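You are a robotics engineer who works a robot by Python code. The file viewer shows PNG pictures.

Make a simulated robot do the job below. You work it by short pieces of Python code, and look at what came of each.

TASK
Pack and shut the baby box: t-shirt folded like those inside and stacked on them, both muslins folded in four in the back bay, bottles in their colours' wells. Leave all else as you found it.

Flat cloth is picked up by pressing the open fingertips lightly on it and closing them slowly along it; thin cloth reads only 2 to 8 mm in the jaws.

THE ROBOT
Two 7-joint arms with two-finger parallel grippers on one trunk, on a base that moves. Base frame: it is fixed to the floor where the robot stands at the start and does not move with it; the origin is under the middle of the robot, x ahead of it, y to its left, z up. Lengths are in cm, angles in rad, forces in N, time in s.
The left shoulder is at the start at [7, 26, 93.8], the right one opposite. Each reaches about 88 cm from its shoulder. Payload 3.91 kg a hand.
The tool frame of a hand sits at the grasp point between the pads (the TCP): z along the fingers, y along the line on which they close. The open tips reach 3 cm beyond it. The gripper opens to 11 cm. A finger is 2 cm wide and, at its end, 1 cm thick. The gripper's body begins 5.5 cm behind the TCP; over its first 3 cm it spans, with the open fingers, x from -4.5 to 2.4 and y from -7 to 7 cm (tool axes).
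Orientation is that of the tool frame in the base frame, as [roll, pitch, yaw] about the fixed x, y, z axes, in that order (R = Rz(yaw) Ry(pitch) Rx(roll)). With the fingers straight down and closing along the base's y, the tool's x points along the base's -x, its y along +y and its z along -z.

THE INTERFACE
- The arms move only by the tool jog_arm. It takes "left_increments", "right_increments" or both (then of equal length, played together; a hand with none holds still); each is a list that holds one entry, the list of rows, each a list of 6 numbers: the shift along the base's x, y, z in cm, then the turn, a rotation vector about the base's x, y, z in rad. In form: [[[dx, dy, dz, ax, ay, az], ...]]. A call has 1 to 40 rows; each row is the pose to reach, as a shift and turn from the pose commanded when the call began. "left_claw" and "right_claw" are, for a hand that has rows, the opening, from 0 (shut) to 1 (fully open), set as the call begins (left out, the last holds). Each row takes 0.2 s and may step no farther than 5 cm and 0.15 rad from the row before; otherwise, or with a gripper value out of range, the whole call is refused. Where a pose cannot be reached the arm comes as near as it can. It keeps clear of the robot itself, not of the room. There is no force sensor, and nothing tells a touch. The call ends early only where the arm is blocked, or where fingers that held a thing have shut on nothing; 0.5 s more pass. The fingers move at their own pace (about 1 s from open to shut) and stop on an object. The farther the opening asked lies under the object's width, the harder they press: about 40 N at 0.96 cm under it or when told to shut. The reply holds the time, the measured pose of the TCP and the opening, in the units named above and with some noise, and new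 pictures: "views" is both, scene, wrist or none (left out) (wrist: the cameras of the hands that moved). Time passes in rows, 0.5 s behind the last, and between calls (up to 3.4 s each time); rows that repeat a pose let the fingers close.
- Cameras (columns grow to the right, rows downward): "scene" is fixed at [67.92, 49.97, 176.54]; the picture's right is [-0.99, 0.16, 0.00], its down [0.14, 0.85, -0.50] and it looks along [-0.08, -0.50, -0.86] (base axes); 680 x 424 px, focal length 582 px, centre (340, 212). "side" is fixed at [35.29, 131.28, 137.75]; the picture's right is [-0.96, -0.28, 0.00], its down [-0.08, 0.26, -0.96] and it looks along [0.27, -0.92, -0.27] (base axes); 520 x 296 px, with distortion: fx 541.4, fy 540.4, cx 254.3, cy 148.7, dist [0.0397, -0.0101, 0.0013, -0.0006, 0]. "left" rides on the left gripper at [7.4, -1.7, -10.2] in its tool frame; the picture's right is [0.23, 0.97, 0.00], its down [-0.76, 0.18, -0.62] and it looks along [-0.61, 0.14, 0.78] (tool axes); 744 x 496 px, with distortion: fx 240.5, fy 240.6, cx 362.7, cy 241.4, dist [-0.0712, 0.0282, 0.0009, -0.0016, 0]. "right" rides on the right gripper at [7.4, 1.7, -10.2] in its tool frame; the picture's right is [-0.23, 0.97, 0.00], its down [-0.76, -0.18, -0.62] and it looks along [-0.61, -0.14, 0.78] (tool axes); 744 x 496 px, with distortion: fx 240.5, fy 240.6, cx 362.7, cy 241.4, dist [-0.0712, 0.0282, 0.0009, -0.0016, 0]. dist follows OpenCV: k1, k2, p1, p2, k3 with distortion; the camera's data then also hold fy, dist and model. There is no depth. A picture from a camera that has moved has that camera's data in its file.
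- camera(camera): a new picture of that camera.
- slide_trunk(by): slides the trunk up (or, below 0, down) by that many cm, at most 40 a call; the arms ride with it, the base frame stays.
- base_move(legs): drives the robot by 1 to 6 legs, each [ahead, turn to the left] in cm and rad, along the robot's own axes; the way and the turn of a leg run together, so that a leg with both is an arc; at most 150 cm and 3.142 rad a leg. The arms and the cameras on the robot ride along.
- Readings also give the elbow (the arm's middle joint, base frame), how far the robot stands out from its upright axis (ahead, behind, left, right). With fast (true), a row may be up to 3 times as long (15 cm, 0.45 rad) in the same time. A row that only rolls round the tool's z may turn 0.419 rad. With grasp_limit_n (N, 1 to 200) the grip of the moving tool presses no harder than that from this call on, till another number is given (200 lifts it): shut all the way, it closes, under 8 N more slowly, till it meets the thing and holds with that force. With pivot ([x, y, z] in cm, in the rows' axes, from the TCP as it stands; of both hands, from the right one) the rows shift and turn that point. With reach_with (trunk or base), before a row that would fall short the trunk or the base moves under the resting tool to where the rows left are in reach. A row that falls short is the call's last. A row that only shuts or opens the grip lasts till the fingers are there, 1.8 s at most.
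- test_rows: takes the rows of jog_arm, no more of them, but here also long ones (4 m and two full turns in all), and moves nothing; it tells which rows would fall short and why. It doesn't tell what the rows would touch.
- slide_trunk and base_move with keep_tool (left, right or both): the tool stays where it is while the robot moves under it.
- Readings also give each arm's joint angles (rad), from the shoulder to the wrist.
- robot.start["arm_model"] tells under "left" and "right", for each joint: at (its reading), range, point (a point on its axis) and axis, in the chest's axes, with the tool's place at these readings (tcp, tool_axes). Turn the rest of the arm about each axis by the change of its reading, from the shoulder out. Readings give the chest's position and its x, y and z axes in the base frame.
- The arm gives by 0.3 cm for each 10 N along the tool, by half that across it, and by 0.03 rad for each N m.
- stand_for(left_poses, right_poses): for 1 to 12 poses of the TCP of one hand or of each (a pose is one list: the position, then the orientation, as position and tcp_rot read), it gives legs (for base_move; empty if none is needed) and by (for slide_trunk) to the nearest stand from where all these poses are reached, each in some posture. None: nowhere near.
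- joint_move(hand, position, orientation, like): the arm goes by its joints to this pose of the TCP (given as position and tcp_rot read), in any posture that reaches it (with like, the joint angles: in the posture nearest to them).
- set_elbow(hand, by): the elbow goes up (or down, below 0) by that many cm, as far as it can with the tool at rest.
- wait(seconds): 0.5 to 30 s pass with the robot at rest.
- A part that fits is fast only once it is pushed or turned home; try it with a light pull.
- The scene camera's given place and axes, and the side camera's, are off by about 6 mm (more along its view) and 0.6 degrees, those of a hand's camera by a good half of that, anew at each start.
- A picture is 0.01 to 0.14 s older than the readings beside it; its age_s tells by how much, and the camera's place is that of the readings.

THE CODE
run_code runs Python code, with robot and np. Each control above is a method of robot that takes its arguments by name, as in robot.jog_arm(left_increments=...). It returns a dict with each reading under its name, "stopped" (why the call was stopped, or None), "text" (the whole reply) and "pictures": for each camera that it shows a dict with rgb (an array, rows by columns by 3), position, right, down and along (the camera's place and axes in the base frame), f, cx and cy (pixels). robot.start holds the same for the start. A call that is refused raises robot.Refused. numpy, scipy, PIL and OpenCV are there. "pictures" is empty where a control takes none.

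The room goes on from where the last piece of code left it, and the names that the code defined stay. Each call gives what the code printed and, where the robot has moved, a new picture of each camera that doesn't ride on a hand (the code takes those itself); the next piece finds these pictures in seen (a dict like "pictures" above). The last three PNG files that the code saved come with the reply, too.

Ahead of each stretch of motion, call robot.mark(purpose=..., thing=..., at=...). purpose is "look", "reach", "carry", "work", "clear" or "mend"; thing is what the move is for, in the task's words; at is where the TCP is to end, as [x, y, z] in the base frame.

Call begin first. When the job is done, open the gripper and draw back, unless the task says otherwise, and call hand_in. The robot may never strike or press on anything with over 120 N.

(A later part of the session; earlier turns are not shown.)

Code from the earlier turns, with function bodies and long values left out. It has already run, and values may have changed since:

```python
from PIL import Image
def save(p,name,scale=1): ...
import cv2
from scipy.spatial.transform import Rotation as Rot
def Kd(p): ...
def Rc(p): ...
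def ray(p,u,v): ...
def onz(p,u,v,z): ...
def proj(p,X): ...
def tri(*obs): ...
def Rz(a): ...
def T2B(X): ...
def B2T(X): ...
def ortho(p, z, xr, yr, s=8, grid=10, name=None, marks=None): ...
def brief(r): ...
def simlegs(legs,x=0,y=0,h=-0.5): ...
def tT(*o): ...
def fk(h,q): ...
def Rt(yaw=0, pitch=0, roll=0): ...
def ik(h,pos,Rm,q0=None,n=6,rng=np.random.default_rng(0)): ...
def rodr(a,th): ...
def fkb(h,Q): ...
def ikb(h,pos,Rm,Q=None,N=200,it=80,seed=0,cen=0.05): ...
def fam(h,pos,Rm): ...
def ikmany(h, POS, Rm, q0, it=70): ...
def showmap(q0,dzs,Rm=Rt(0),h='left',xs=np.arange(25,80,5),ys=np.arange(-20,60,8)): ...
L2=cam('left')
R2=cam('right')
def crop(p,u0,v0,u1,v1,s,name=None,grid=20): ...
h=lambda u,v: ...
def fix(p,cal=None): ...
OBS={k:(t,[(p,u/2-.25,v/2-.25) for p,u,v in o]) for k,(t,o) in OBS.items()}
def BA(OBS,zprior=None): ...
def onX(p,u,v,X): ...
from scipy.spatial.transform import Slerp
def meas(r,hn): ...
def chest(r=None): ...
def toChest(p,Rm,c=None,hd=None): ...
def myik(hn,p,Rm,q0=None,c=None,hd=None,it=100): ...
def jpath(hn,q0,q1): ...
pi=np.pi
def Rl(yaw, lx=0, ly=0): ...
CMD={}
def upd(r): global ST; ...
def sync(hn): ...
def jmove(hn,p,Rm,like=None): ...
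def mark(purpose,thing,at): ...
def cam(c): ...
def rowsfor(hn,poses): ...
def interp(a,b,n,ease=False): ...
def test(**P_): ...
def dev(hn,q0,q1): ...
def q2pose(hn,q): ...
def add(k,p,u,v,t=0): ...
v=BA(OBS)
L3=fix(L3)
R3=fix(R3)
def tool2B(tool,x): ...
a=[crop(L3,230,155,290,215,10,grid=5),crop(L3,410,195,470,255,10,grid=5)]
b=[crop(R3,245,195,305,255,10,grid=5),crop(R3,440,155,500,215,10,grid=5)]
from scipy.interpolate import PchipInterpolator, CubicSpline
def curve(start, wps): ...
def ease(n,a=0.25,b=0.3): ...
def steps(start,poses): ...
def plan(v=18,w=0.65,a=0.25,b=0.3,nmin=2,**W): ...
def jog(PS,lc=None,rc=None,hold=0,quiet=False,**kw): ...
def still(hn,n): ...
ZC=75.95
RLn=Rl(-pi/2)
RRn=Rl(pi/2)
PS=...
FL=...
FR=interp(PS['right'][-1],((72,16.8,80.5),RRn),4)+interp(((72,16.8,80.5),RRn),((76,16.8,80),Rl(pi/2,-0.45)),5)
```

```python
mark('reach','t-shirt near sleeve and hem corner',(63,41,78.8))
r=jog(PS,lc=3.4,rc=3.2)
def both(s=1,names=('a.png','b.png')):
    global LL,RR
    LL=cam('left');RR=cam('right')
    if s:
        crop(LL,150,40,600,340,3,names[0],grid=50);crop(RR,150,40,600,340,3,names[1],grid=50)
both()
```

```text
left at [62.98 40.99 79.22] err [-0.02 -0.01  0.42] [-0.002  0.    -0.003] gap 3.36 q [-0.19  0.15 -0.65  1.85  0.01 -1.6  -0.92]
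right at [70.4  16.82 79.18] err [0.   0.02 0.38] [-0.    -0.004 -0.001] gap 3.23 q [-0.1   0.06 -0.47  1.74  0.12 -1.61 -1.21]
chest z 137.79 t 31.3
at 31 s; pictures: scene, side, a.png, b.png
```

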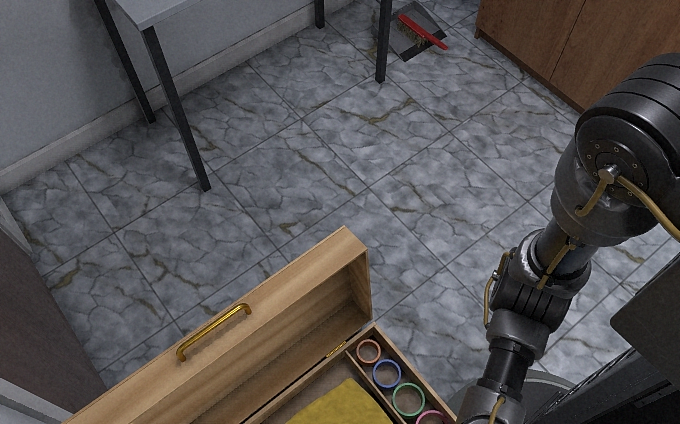

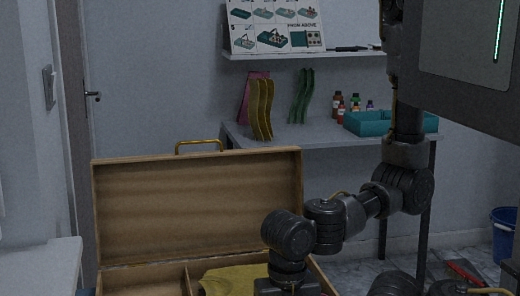

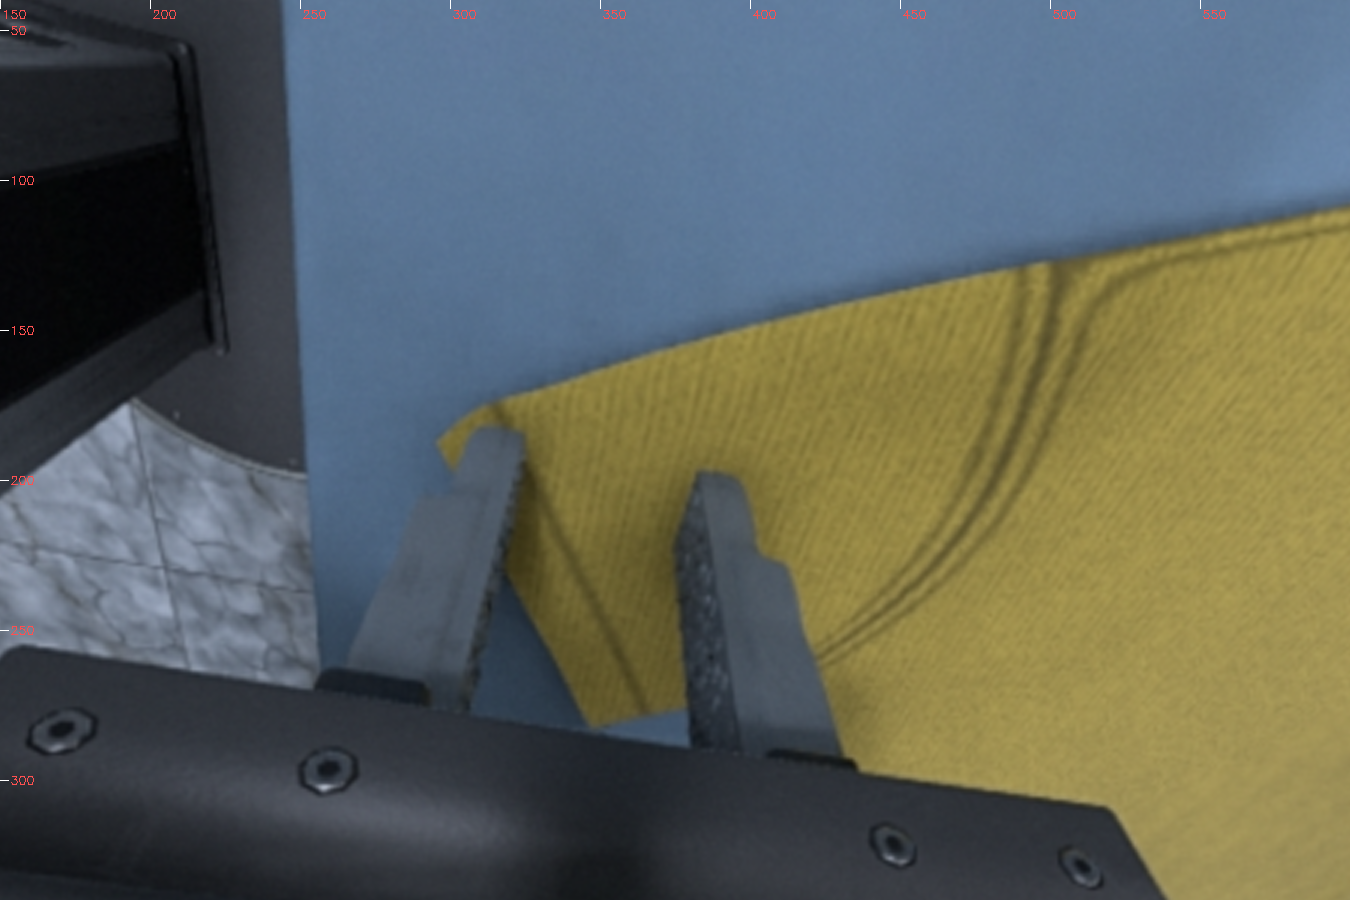

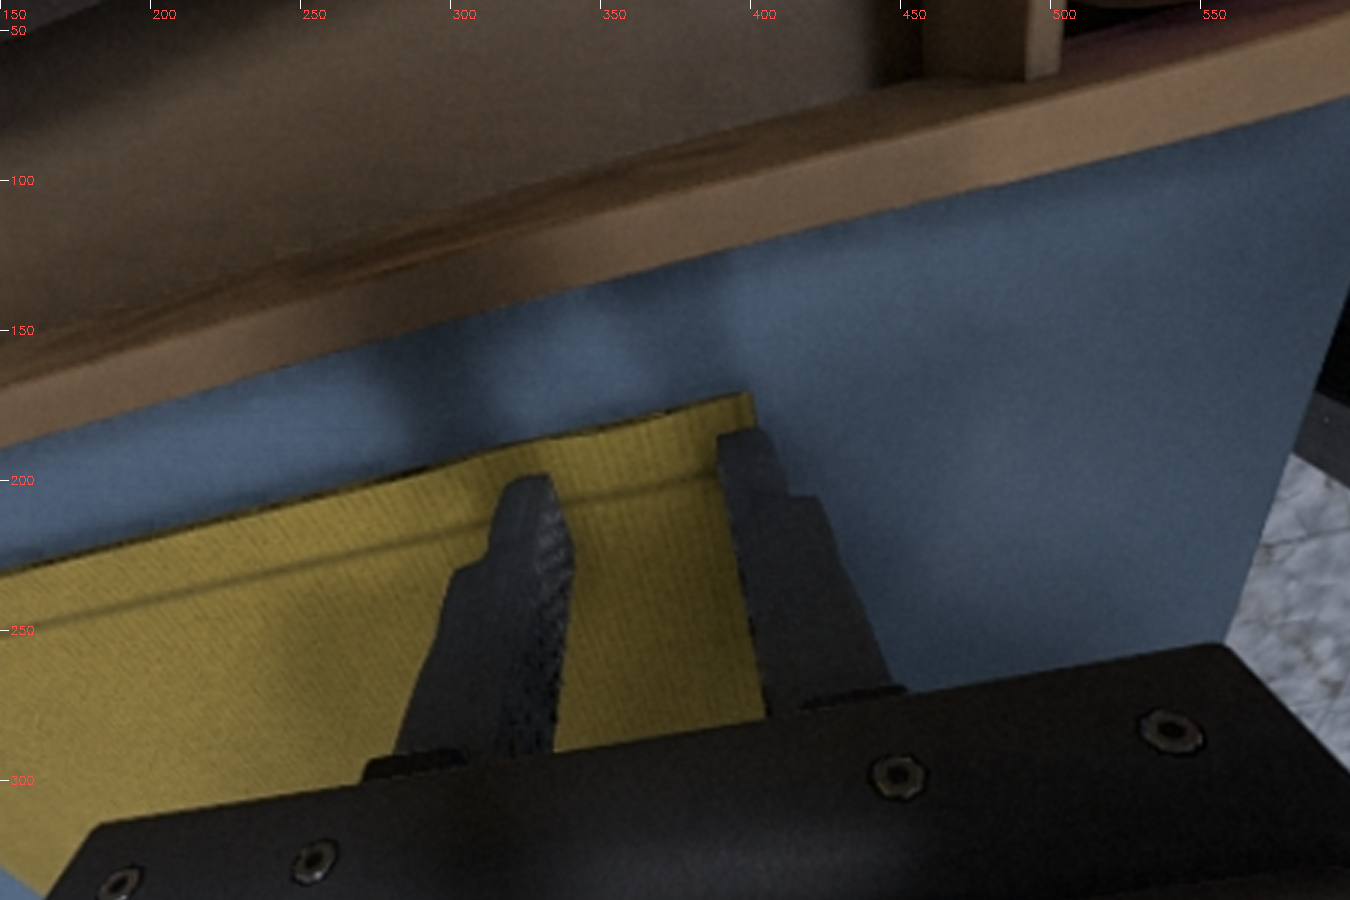

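```python
ZT=79.2
mark('work','pinch the t-shirt near side',(64.2,41,79))
PS={'left':interp(((63,41,79.0),RLn),((64.2,41,79.02),RLn),6),'right':interp(((70.4,16.8,78.98),RRn),((71.5,16.8,79.0),RRn),6)}
r=jog(PS,lc=0,rc=0,grasp_limit_n=7.5)
both()
```

```text
left at [64.18 41.01 79.23] err [-0.02  0.01  0.21] [-0.002 -0.002  0.001] gap 1.31 q [-0.18  0.13 -0.62  1.83  0.   -1.61 -0.94]
right at [71.49 16.88 79.21] err [-0.01  0.08  0.21] [ 0.002 -0.006 -0.001] gap 1.18 q [-0.09  0.05 -0.46  1.72  0.12 -1.61 -1.22]
chest z 137.74 t 33.0
at 34 s; pictures: scene, side, a.png, b.png
```

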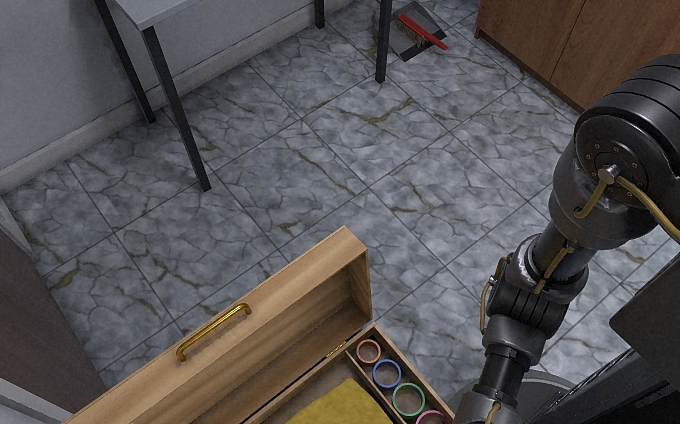

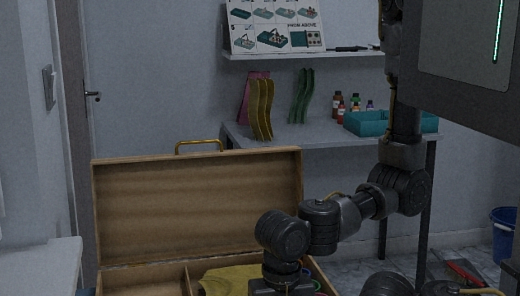

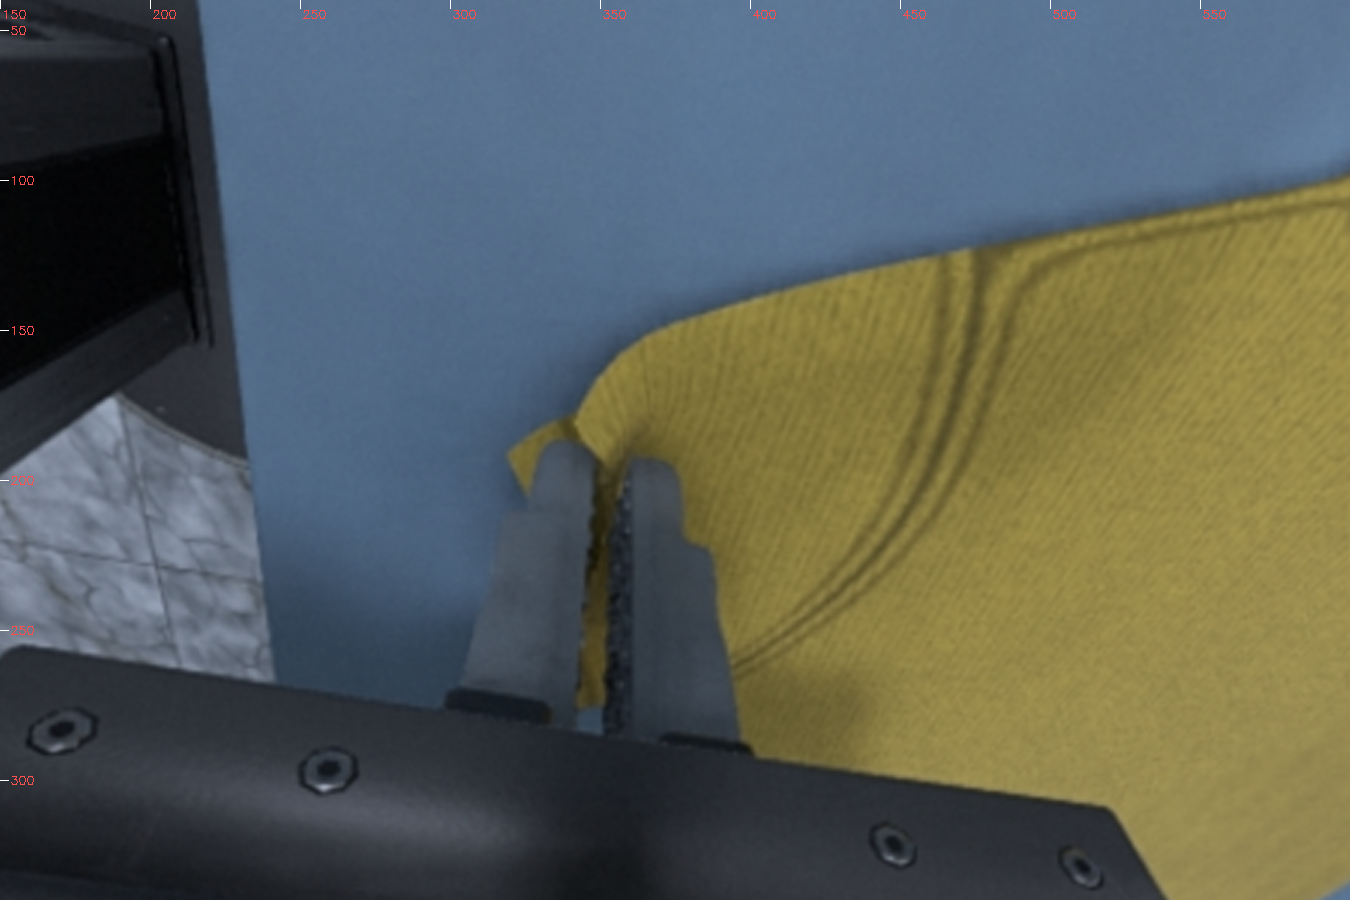

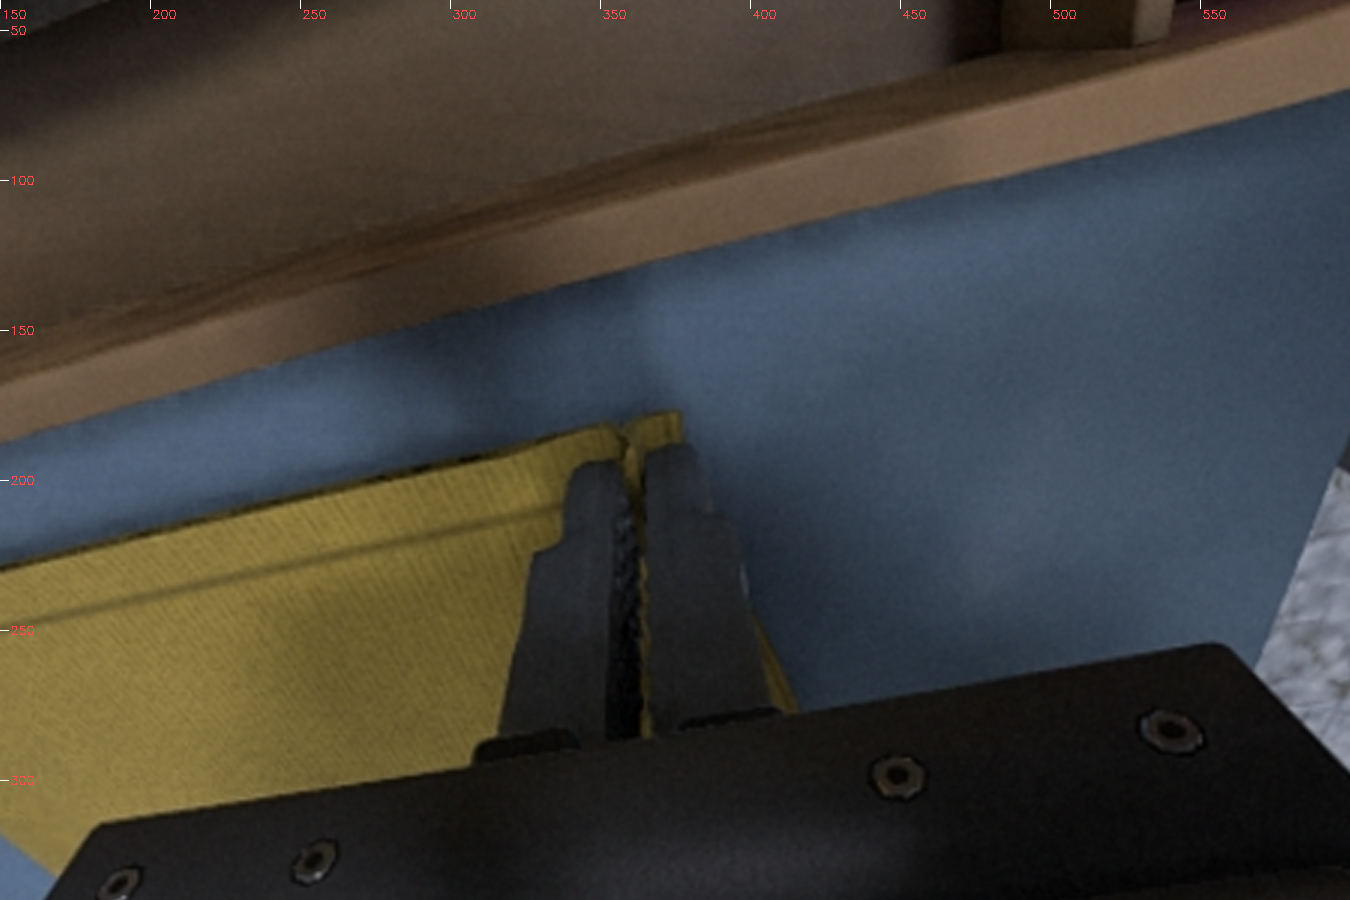

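```python
Z0=76.2
def tp(x,y,hh,Rm): return (np.array([x,y,Z0+hh])-3*Rm[:,2],Rm)
r=robot.camera(camera='left');print(r['text'])
for lx,ly in [(-0.4,-0.25),(-0.3,-0.2),(-0.25,0),(-0.3,-0.35)]:
    W=dict(left=[tp(66.5,41,3.3,Rl(-pi/2,0,ly*.2)),tp(74,41,6.8,Rl(-pi/2,-0.05,ly*.6)),tp(80.3,41,4.6,Rl(-pi/2,lx*.6,ly)),tp(82.8,41,1.5,Rl(-pi/2,lx,ly)),tp(87,41,2.5,Rl(-pi/2,lx*.6,ly))],
       right=[tp(72.2,16.8,1.4,RRn),tp(74,16.8,2.4,Rl(pi/2,-0.1)),tp(75.5,16.8,2.0,Rl(pi/2,-0.3)),tp(76.2,16.8,1.2,Rl(pi/2,-0.45)),tp(81,16.8,1.5,Rl(pi/2,-0.3))])
    PS=plan(v=10,**W);print(lx,ly,len(PS['left']));test(**PS)
```

```text
taken
-0.4 -0.25 22
left hand would fall short: row 16, 17, 18, 19, 20, 21, 22 (row 16: the arm would meet the robot's body; short by 1.9 cm and 0.052 rad; another posture of the arm reaches the last pose; with reach_with the robot looks for a place from which the rows are in reach)
-0.3 -0.2 22
left hand would fall short: row 15, 16, 17, 18, 19, 20, 21, 22 (row 15: the arm would meet the robot's body; short by 0.8 cm and 0.017 rad; another posture of the arm reaches the last pose; with reach_with the robot looks for a place from which the rows are in reach)
-0.25 0 22
left hand would fall short: row 16, 17 (row 16: the arm would meet the robot's body; short by 0.5 cm and 0.017 rad; another posture of the arm reaches the last pose; with reach_with the robot looks for a place from which the rows are in reach)
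-0.3 -0.35 22
left hand would fall short: row 15, 16, 17, 18, 19, 20, 21, 22 (row 15: the arm would meet the robot's body; short by 1.7 cm and 0.052 rad; another posture of the arm reaches the last pose; with reach_with the robot looks for a place from which the rows are in reach)
at 34 s; pictures: scene, side
```

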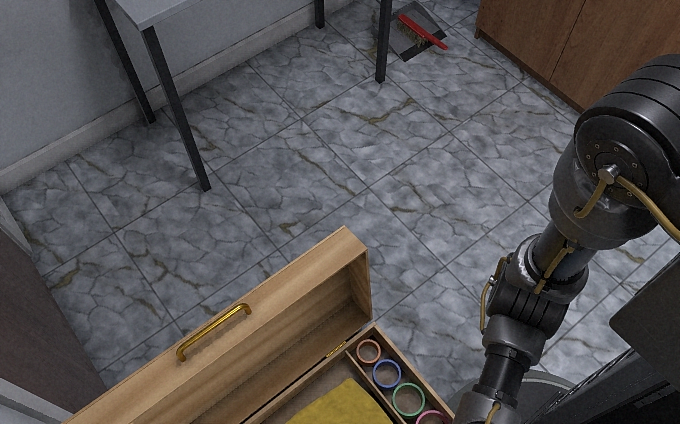

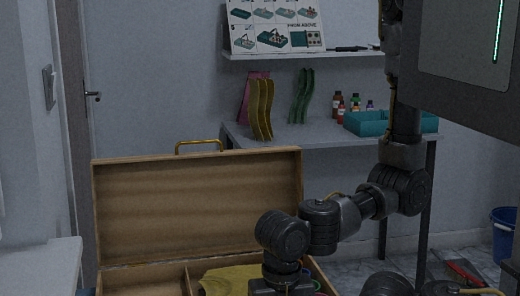

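```python
for lx,ly in [(-0.2,0),(-0.25,0.15),(-0.35,0.3),(-0.1,0)]:
    W=dict(left=[tp(66.5,41,3.3,Rl(-pi/2,0,ly*.2)),tp(74,41,6.8,Rl(-pi/2,0,ly*.6)),tp(80.3,41,4.6,Rl(-pi/2,lx*.4,ly)),tp(82.8,41,1.5,Rl(-pi/2,lx,ly)),tp(87,41,2.0,Rl(-pi/2,lx*.6,ly))],
       right=[tp(72.2,16.8,1.4,RRn),tp(74,16.8,2.4,Rl(pi/2,-0.1)),tp(75.5,16.8,2.0,Rl(pi/2,-0.3)),tp(76.2,16.8,1.2,Rl(pi/2,-0.45)),tp(81,16.8,1.5,Rl(pi/2,-0.3))])
    PS=plan(v=10,**W);print(lx,ly,len(PS['left']));test(**PS)
for X in (95,97,99,100):
    W=dict(left=[tp(74,41,6.8,RLn),tp(87,41,3,RLn),tp(X,41,0,RLn)],right=[tp(74,16.8,2.4,RRn),tp(85,16.8,3,RRn),tp(92.5,16.8,0,RRn)])
    PS=plan(v=20,**W);print(X);test(**PS)
```

```text
-0.2 0 22
every row is in reach
-0.25 0.15 22
every row is in reach
-0.35 0.3 22
every row is in reach
-0.1 0 21
every row is in reach
95
every row is in reach
97
every row is in reach
99
left hand would fall short: row 14 (row 14: the arm is stretched; short by 0.9 cm and 0.0 rad; the last pose is in reach with the trunk moved by -15.0 cm; with reach_with the robot looks for a place from which the rows are in reach)
100
left hand would fall short: row 13, 14 (row 13: the arm is stretched; short by 1.1 cm and 0.0 rad; the last pose is in reach with the trunk moved by -15.0 cm; with reach_with the robot looks for a place from which the rows are in reach)
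at 34 s; pictures: scene, side
```

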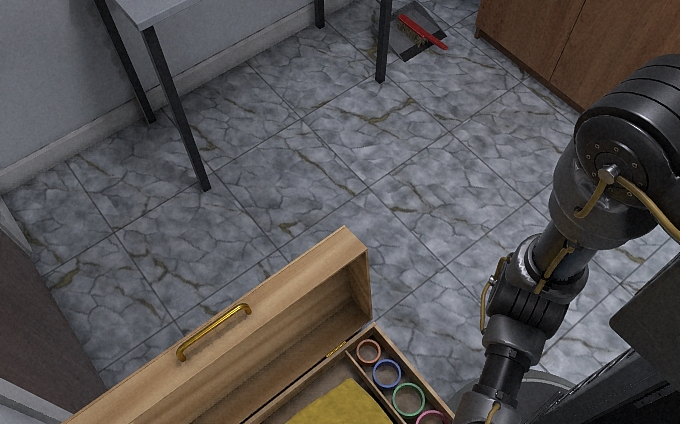

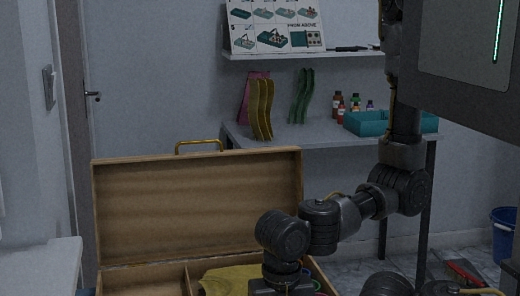

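```python
lx,ly=-0.25,0.12
W=dict(left=[tp(66.3,41,3.3,Rl(-pi/2,0,ly*.2)),tp(74,41,7.0,Rl(-pi/2,0,ly*.6)),tp(80.3,41,4.8,Rl(-pi/2,lx*.4,ly)),tp(82.8,41,1.5,Rl(-pi/2,lx,ly))],
       right=[tp(72.0,16.8,1.4,RRn),tp(74,16.8,2.6,Rl(pi/2,-0.1)),tp(75.5,16.8,2.2,Rl(pi/2,-0.3)),tp(76.2,16.8,1.4,Rl(pi/2,-0.45))])
PS=plan(v=10,**W);t=test(**PS)
assert 'every row' in t['text']
mark('work','fold the t-shirt near side',PS['left'][-1][0])
r=jog(PS,lc=0,rc=0,grasp_limit_n=20)
both(0);save(LL,'a.png',2);save(RR,'b.png',2)
```

```text
every row is in reach
left at [83.55 40.59 80.59] err [ 0.01 -0.05  0.  ] [-0.002 -0.002 -0.002] gap 0.32 q [ 0.38 -0.14 -0.36  1.1  -0.05 -1.78 -1.15]
right at [77.51 16.8  80.31] err [ 0.01 -0.    0.01] [ 0.002 -0.003 -0.002] gap 0.38 q [ 0.24 -0.13 -0.2   1.25  0.08 -1.96 -1.4 ]
chest z 137.74 t 37.6
at 38 s; pictures: scene, side, a.png, b.png
```

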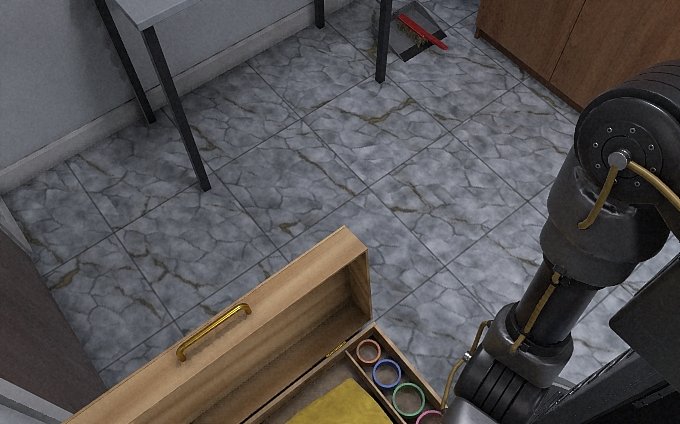

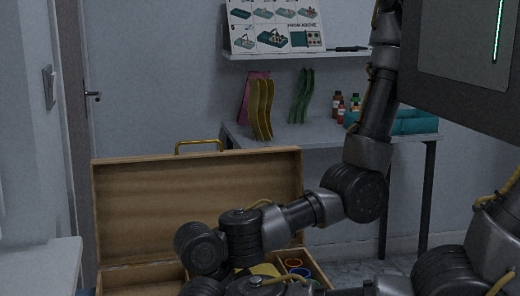

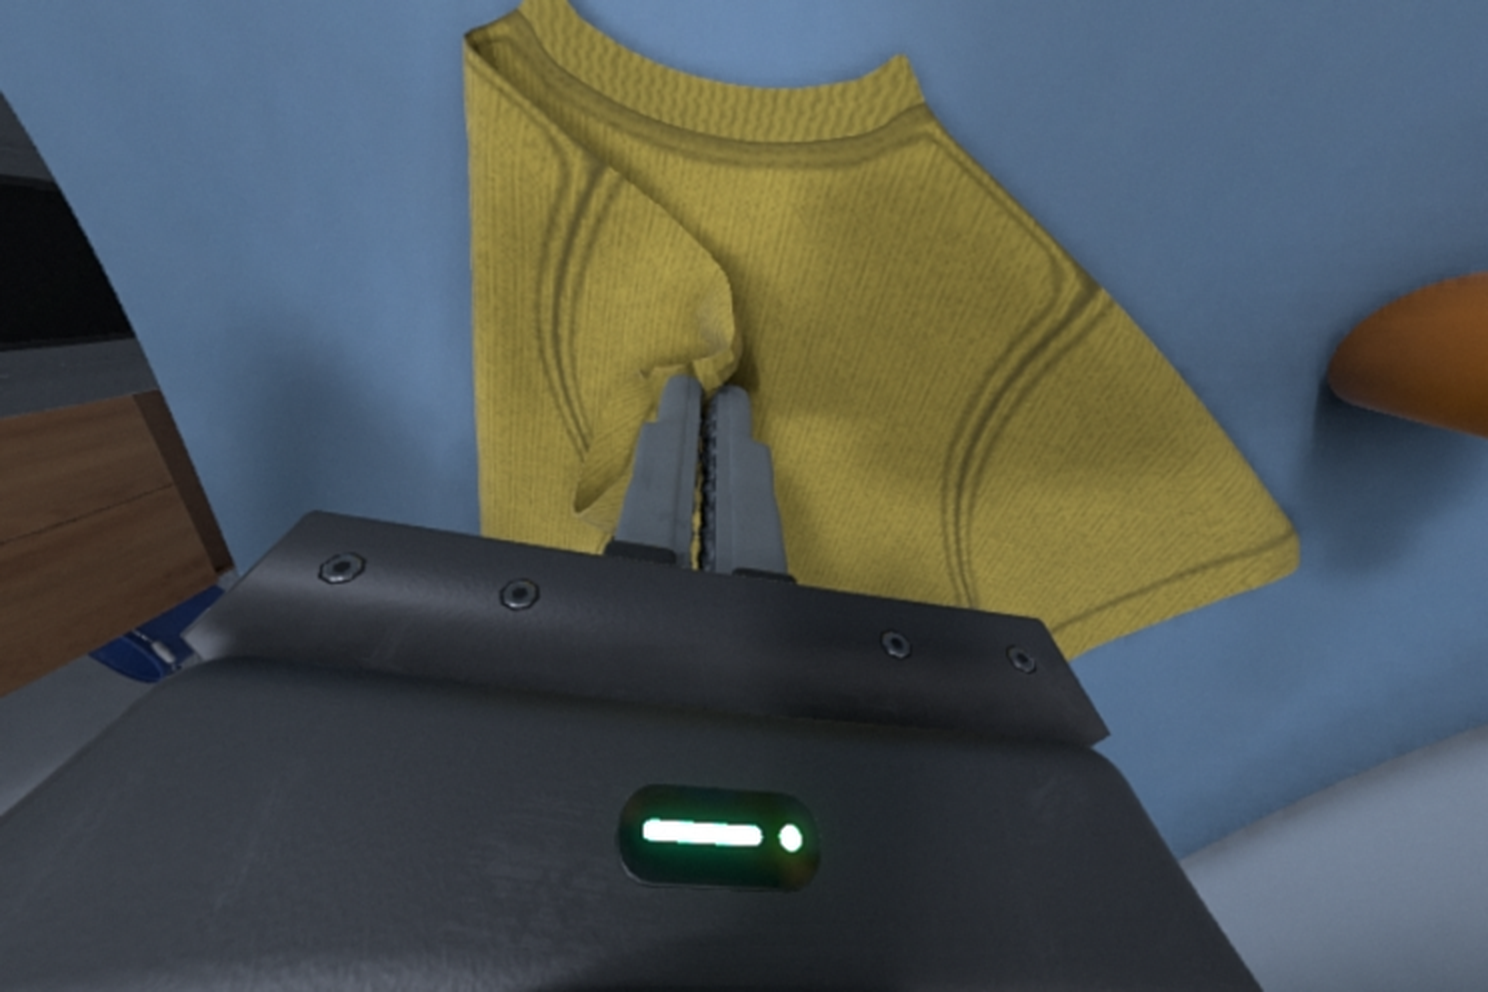

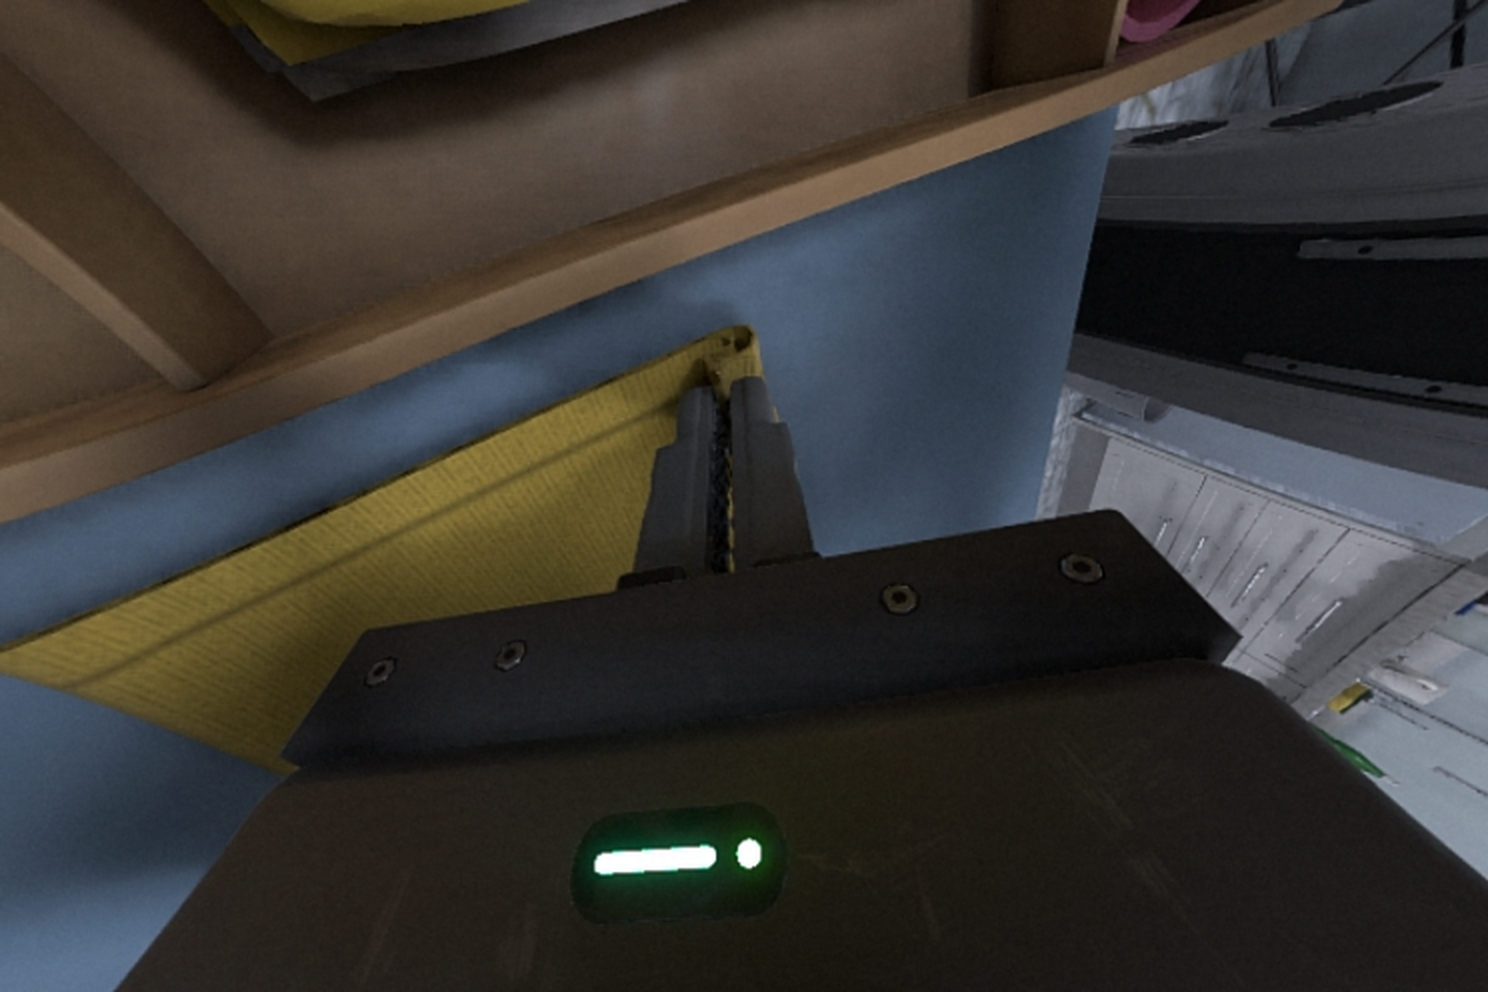

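```python
Image.fromarray(np.hstack([ortho(LL,76.6,(66,106),(25,55),s=22,grid=2),ortho(RR,76.6,(66,106),(8,38),s=22,grid=2)])).save('a.png')
Image.fromarray(np.hstack([crop(LL,270,120,400,290,5),crop(RR,310,120,440,290,5)])).save('b.png')
```

```text
at 38 s; pictures: a.png, b.png
```

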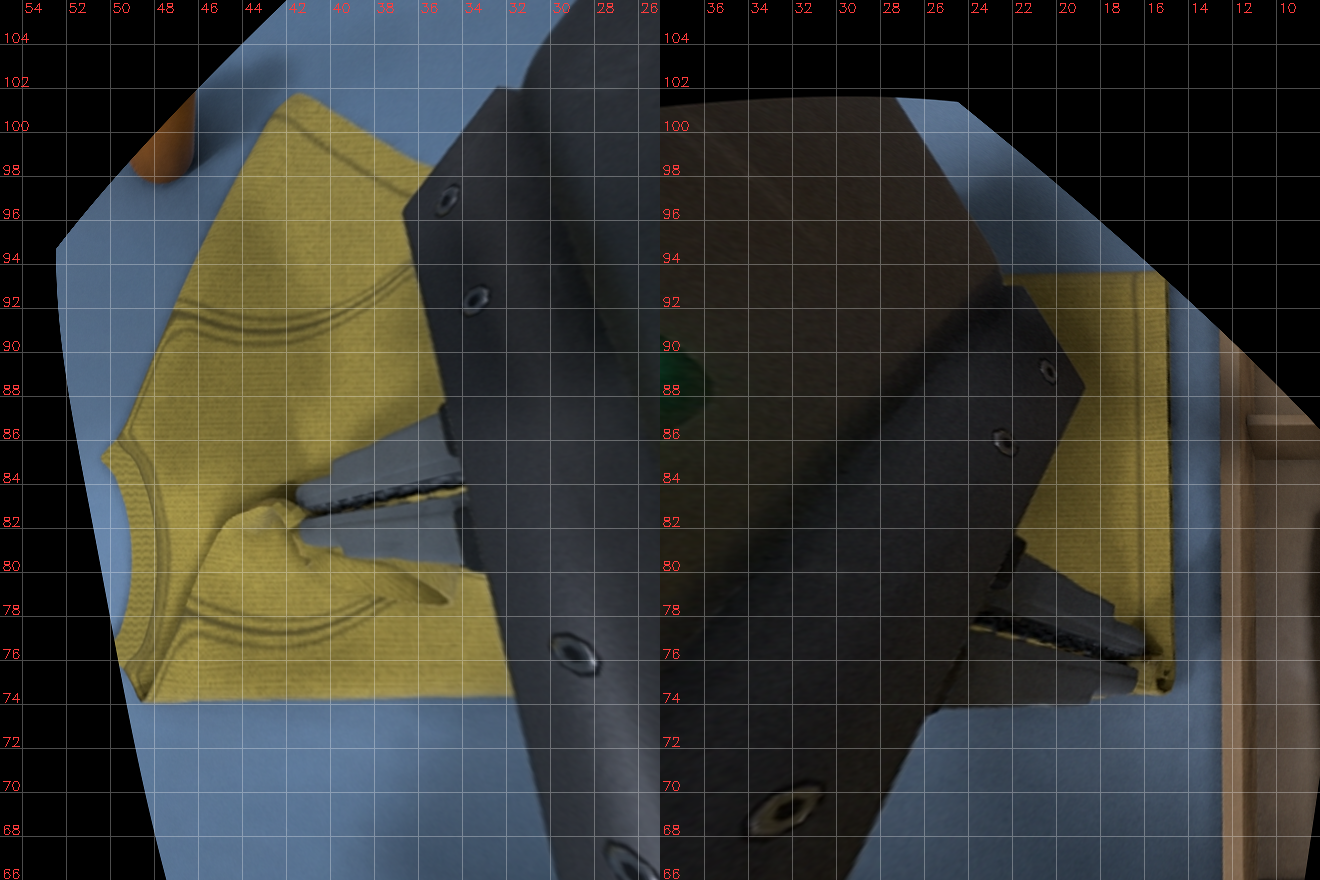

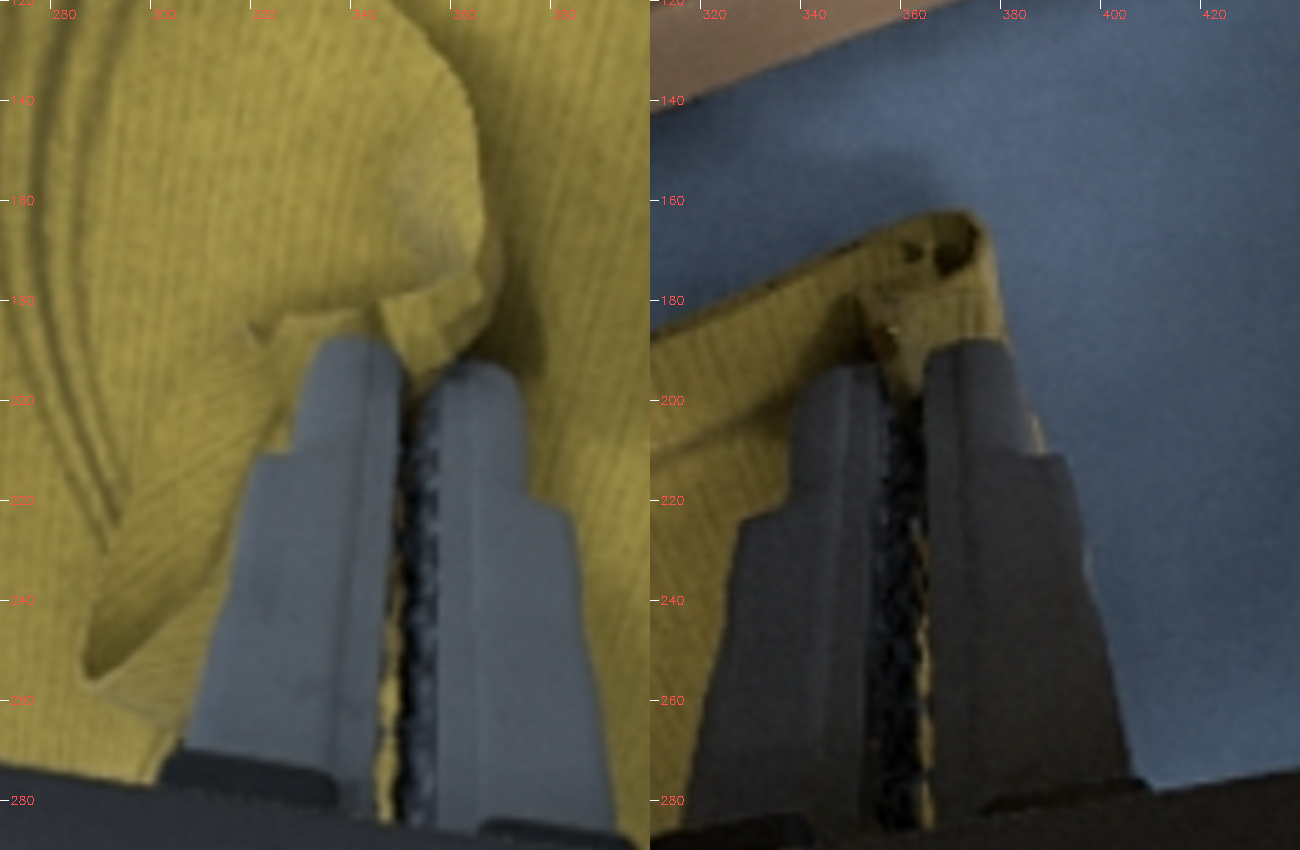

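```python
mark('clear','t-shirt near side',(90,41,90))
PS=plan(v=7,a=0.3,b=0,left=[tp(84.5,41,1.3,Rl(-pi/2,-0.2,0.12)),tp(87,41,1.5,Rl(-pi/2,-0.1,0.1))],right=[tp(78,16.8,1.2,Rl(pi/2,-0.35)),tp(80.3,16.8,1.4,Rl(pi/2,-0.2))])
keep=dict(CMD)
for hn in PS: CMD[hn]=PS[hn][-1]
P2=plan(v=16,a=0.2,left=[tp(90,42,6,Rl(-pi/2,0.05,0)),tp(92,43,13,Rl(-pi/2,0.2,0))],right=[tp(84,16.5,6,Rl(pi/2,0)),tp(86,16,13,Rl(pi/2,0.2))])
CMD.update(keep)
PS={hn:PS[hn]+P2[hn] for hn in PS}
t=test(**PS);assert 'every row' in t['text']
r=jog(PS,lc=2.0,rc=2.0)
both(0);save(LL,'a.png',2);save(RR,'b.png',2)
Image.fromarray(np.hstack([ortho(p,76.4,(66,106),(10,55),s=16,grid=5) for p in (LL,RR)])).save('c.png')
```

```text
every row is in reach
left at [91.35 43.04 92.17] err [-0.05  0.04  0.03] [ 0.    -0.001  0.001] gap 2.02 q [ 0.35 -0.06 -0.3   1.56 -0.1  -1.72 -1.17]
right at [85.35 16.01 92.11] err [-0.05  0.01 -0.03] [-0.    -0.003 -0.001] gap 1.98 q [ 0.21  0.03 -0.4   1.8   0.12 -1.79 -1.27]
chest z 137.82 t 40.1
at 40 s; pictures: scene, side, a.png, b.png, c.png
```

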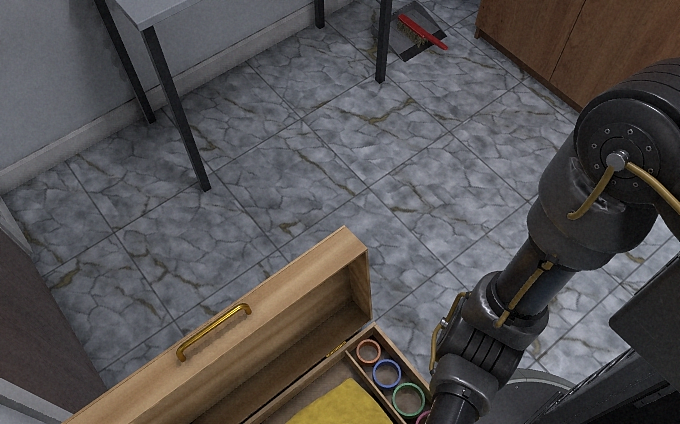

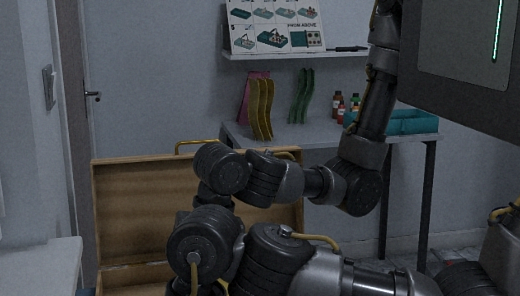

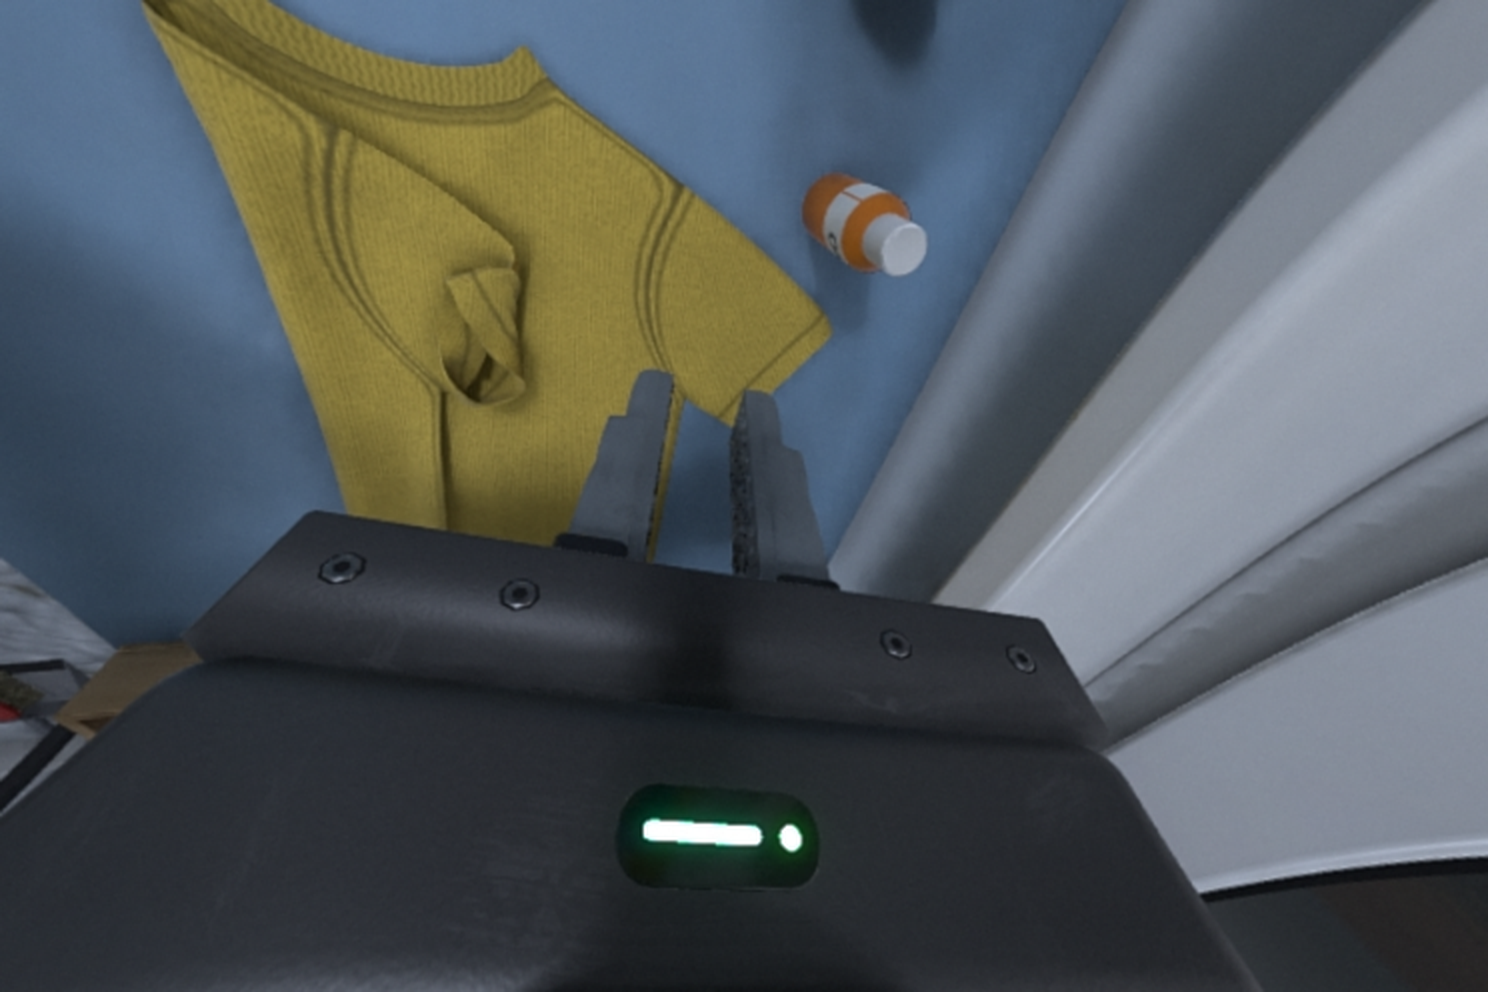

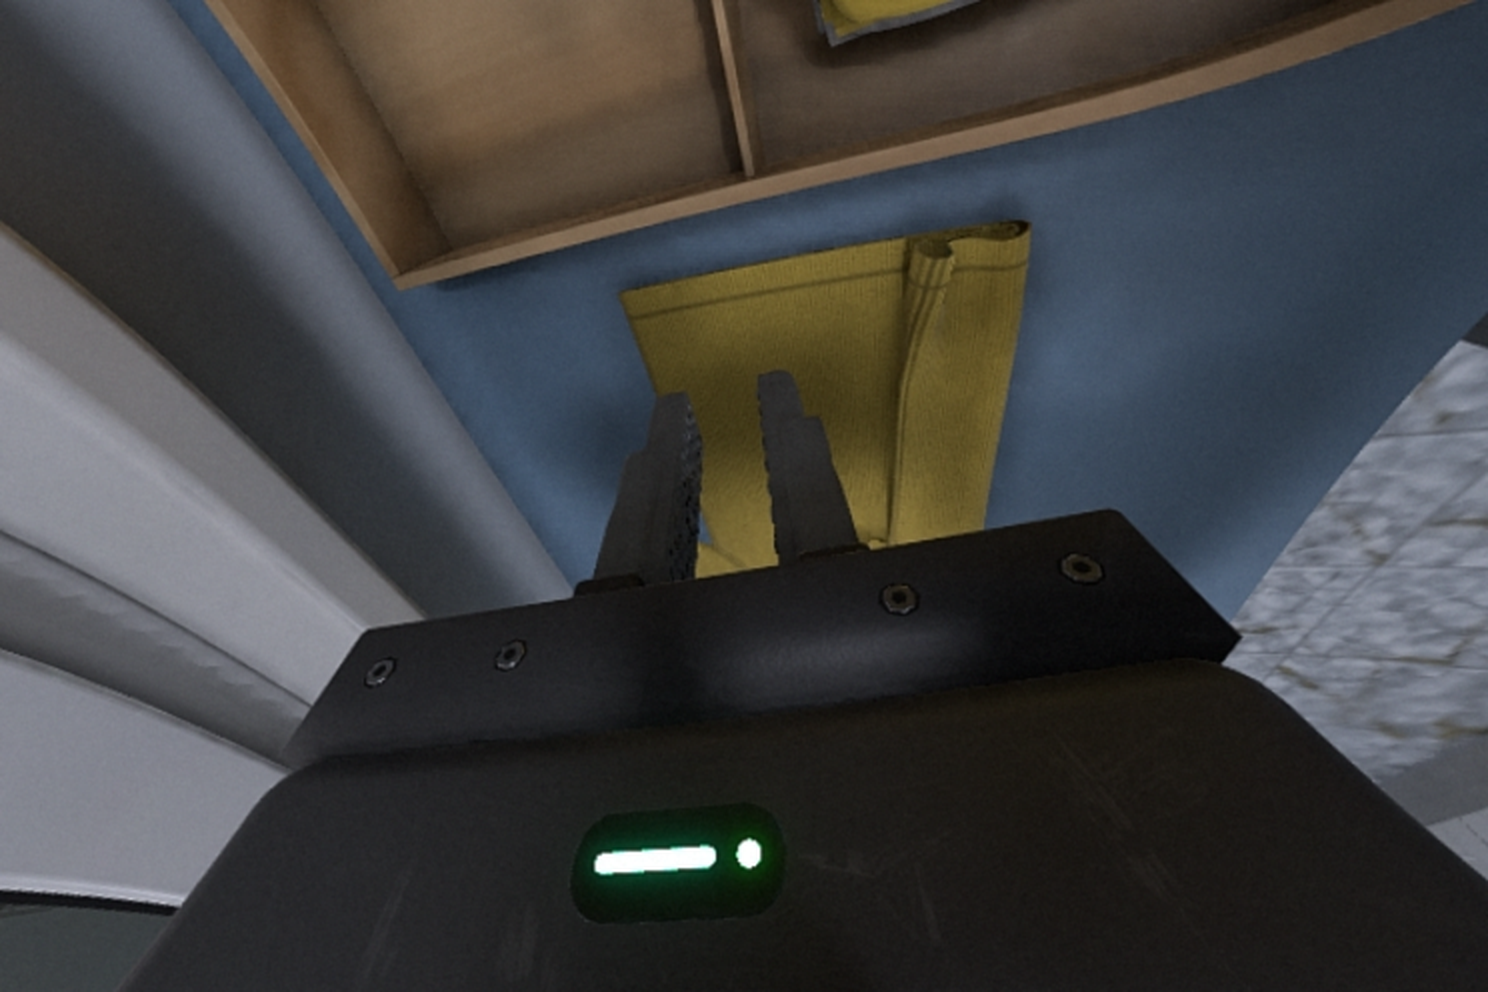

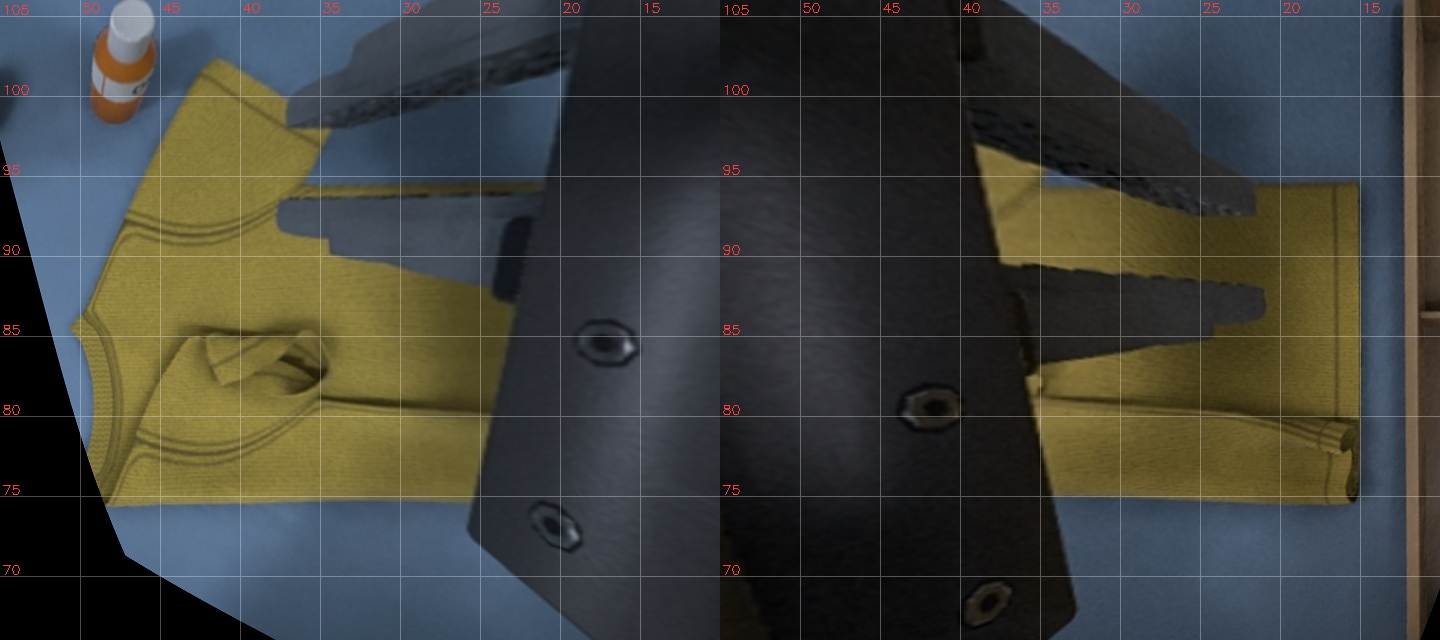

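```python
def lineXZ(*obs):
    A=[];b=[]
    for p,u,v in obs:
        o,w=ray(p,u/2-.25,v/2-.25);o=B2T(o);w=B2T(w);n=np.array([-w[2],w[0]]);n/=np.linalg.norm(n);A.append(n);b.append(n@o[[0,2]])
    x=np.linalg.lstsq(np.array(A),np.array(b),rcond=None)[0];return x.round(2),(np.array(A)@x-b).round(2)
fL2=fix(L2);fR2=fix(R2)
print('sill lower front',lineXZ((LL,1130,445),(fix(L3),1200,380),(fL2,300,299),(fR2,800,375)))
print('sill at wall',lineXZ((LL,1100,405),(fix(L3),1190,360)))
def draw(p,pts,col=(255,0,0),im=None,s=2):
    if im is None: im=cv2.resize(np.asarray(p['rgb']).astype(np.uint8),None,fx=s,fy=s,interpolation=cv2.INTER_CUBIC)
    for uv in proj(p,T2B(pts)): 
        if abs(uv).max()<3000: cv2.circle(im,(int((uv[0]+.5)*s),int((uv[1]+.5)*s)),2,col,-1)
    return im
ims=[]
for p in (LL,fix(L3),fL2,fR2):
    im=draw(p,[[105,y,91] for y in range(0,80,3)],s=1)
    im=draw(p,[[105,y,94] for y in range(0,80,3)],(0,255,0),im,s=1)
    im=draw(p,[[110,y,76] for y in range(0,80,3)],(255,255,0),im,s=1);ims.append(im)
Image.fromarray(np.vstack([np.hstack(ims[:2]),np.hstack(ims[2:])])).save('a.png')
crop(seen['side'],130,130,370,296,5,'b.png')
```

```text
sill lower front (array([104.53,  91.74]), array([-0.94,  0.77,  0.51, -0.3 ]))
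sill at wall (array([110.35,  87.48]), array([0., 0.]))
at 40 s; pictures: a.png, b.png
```

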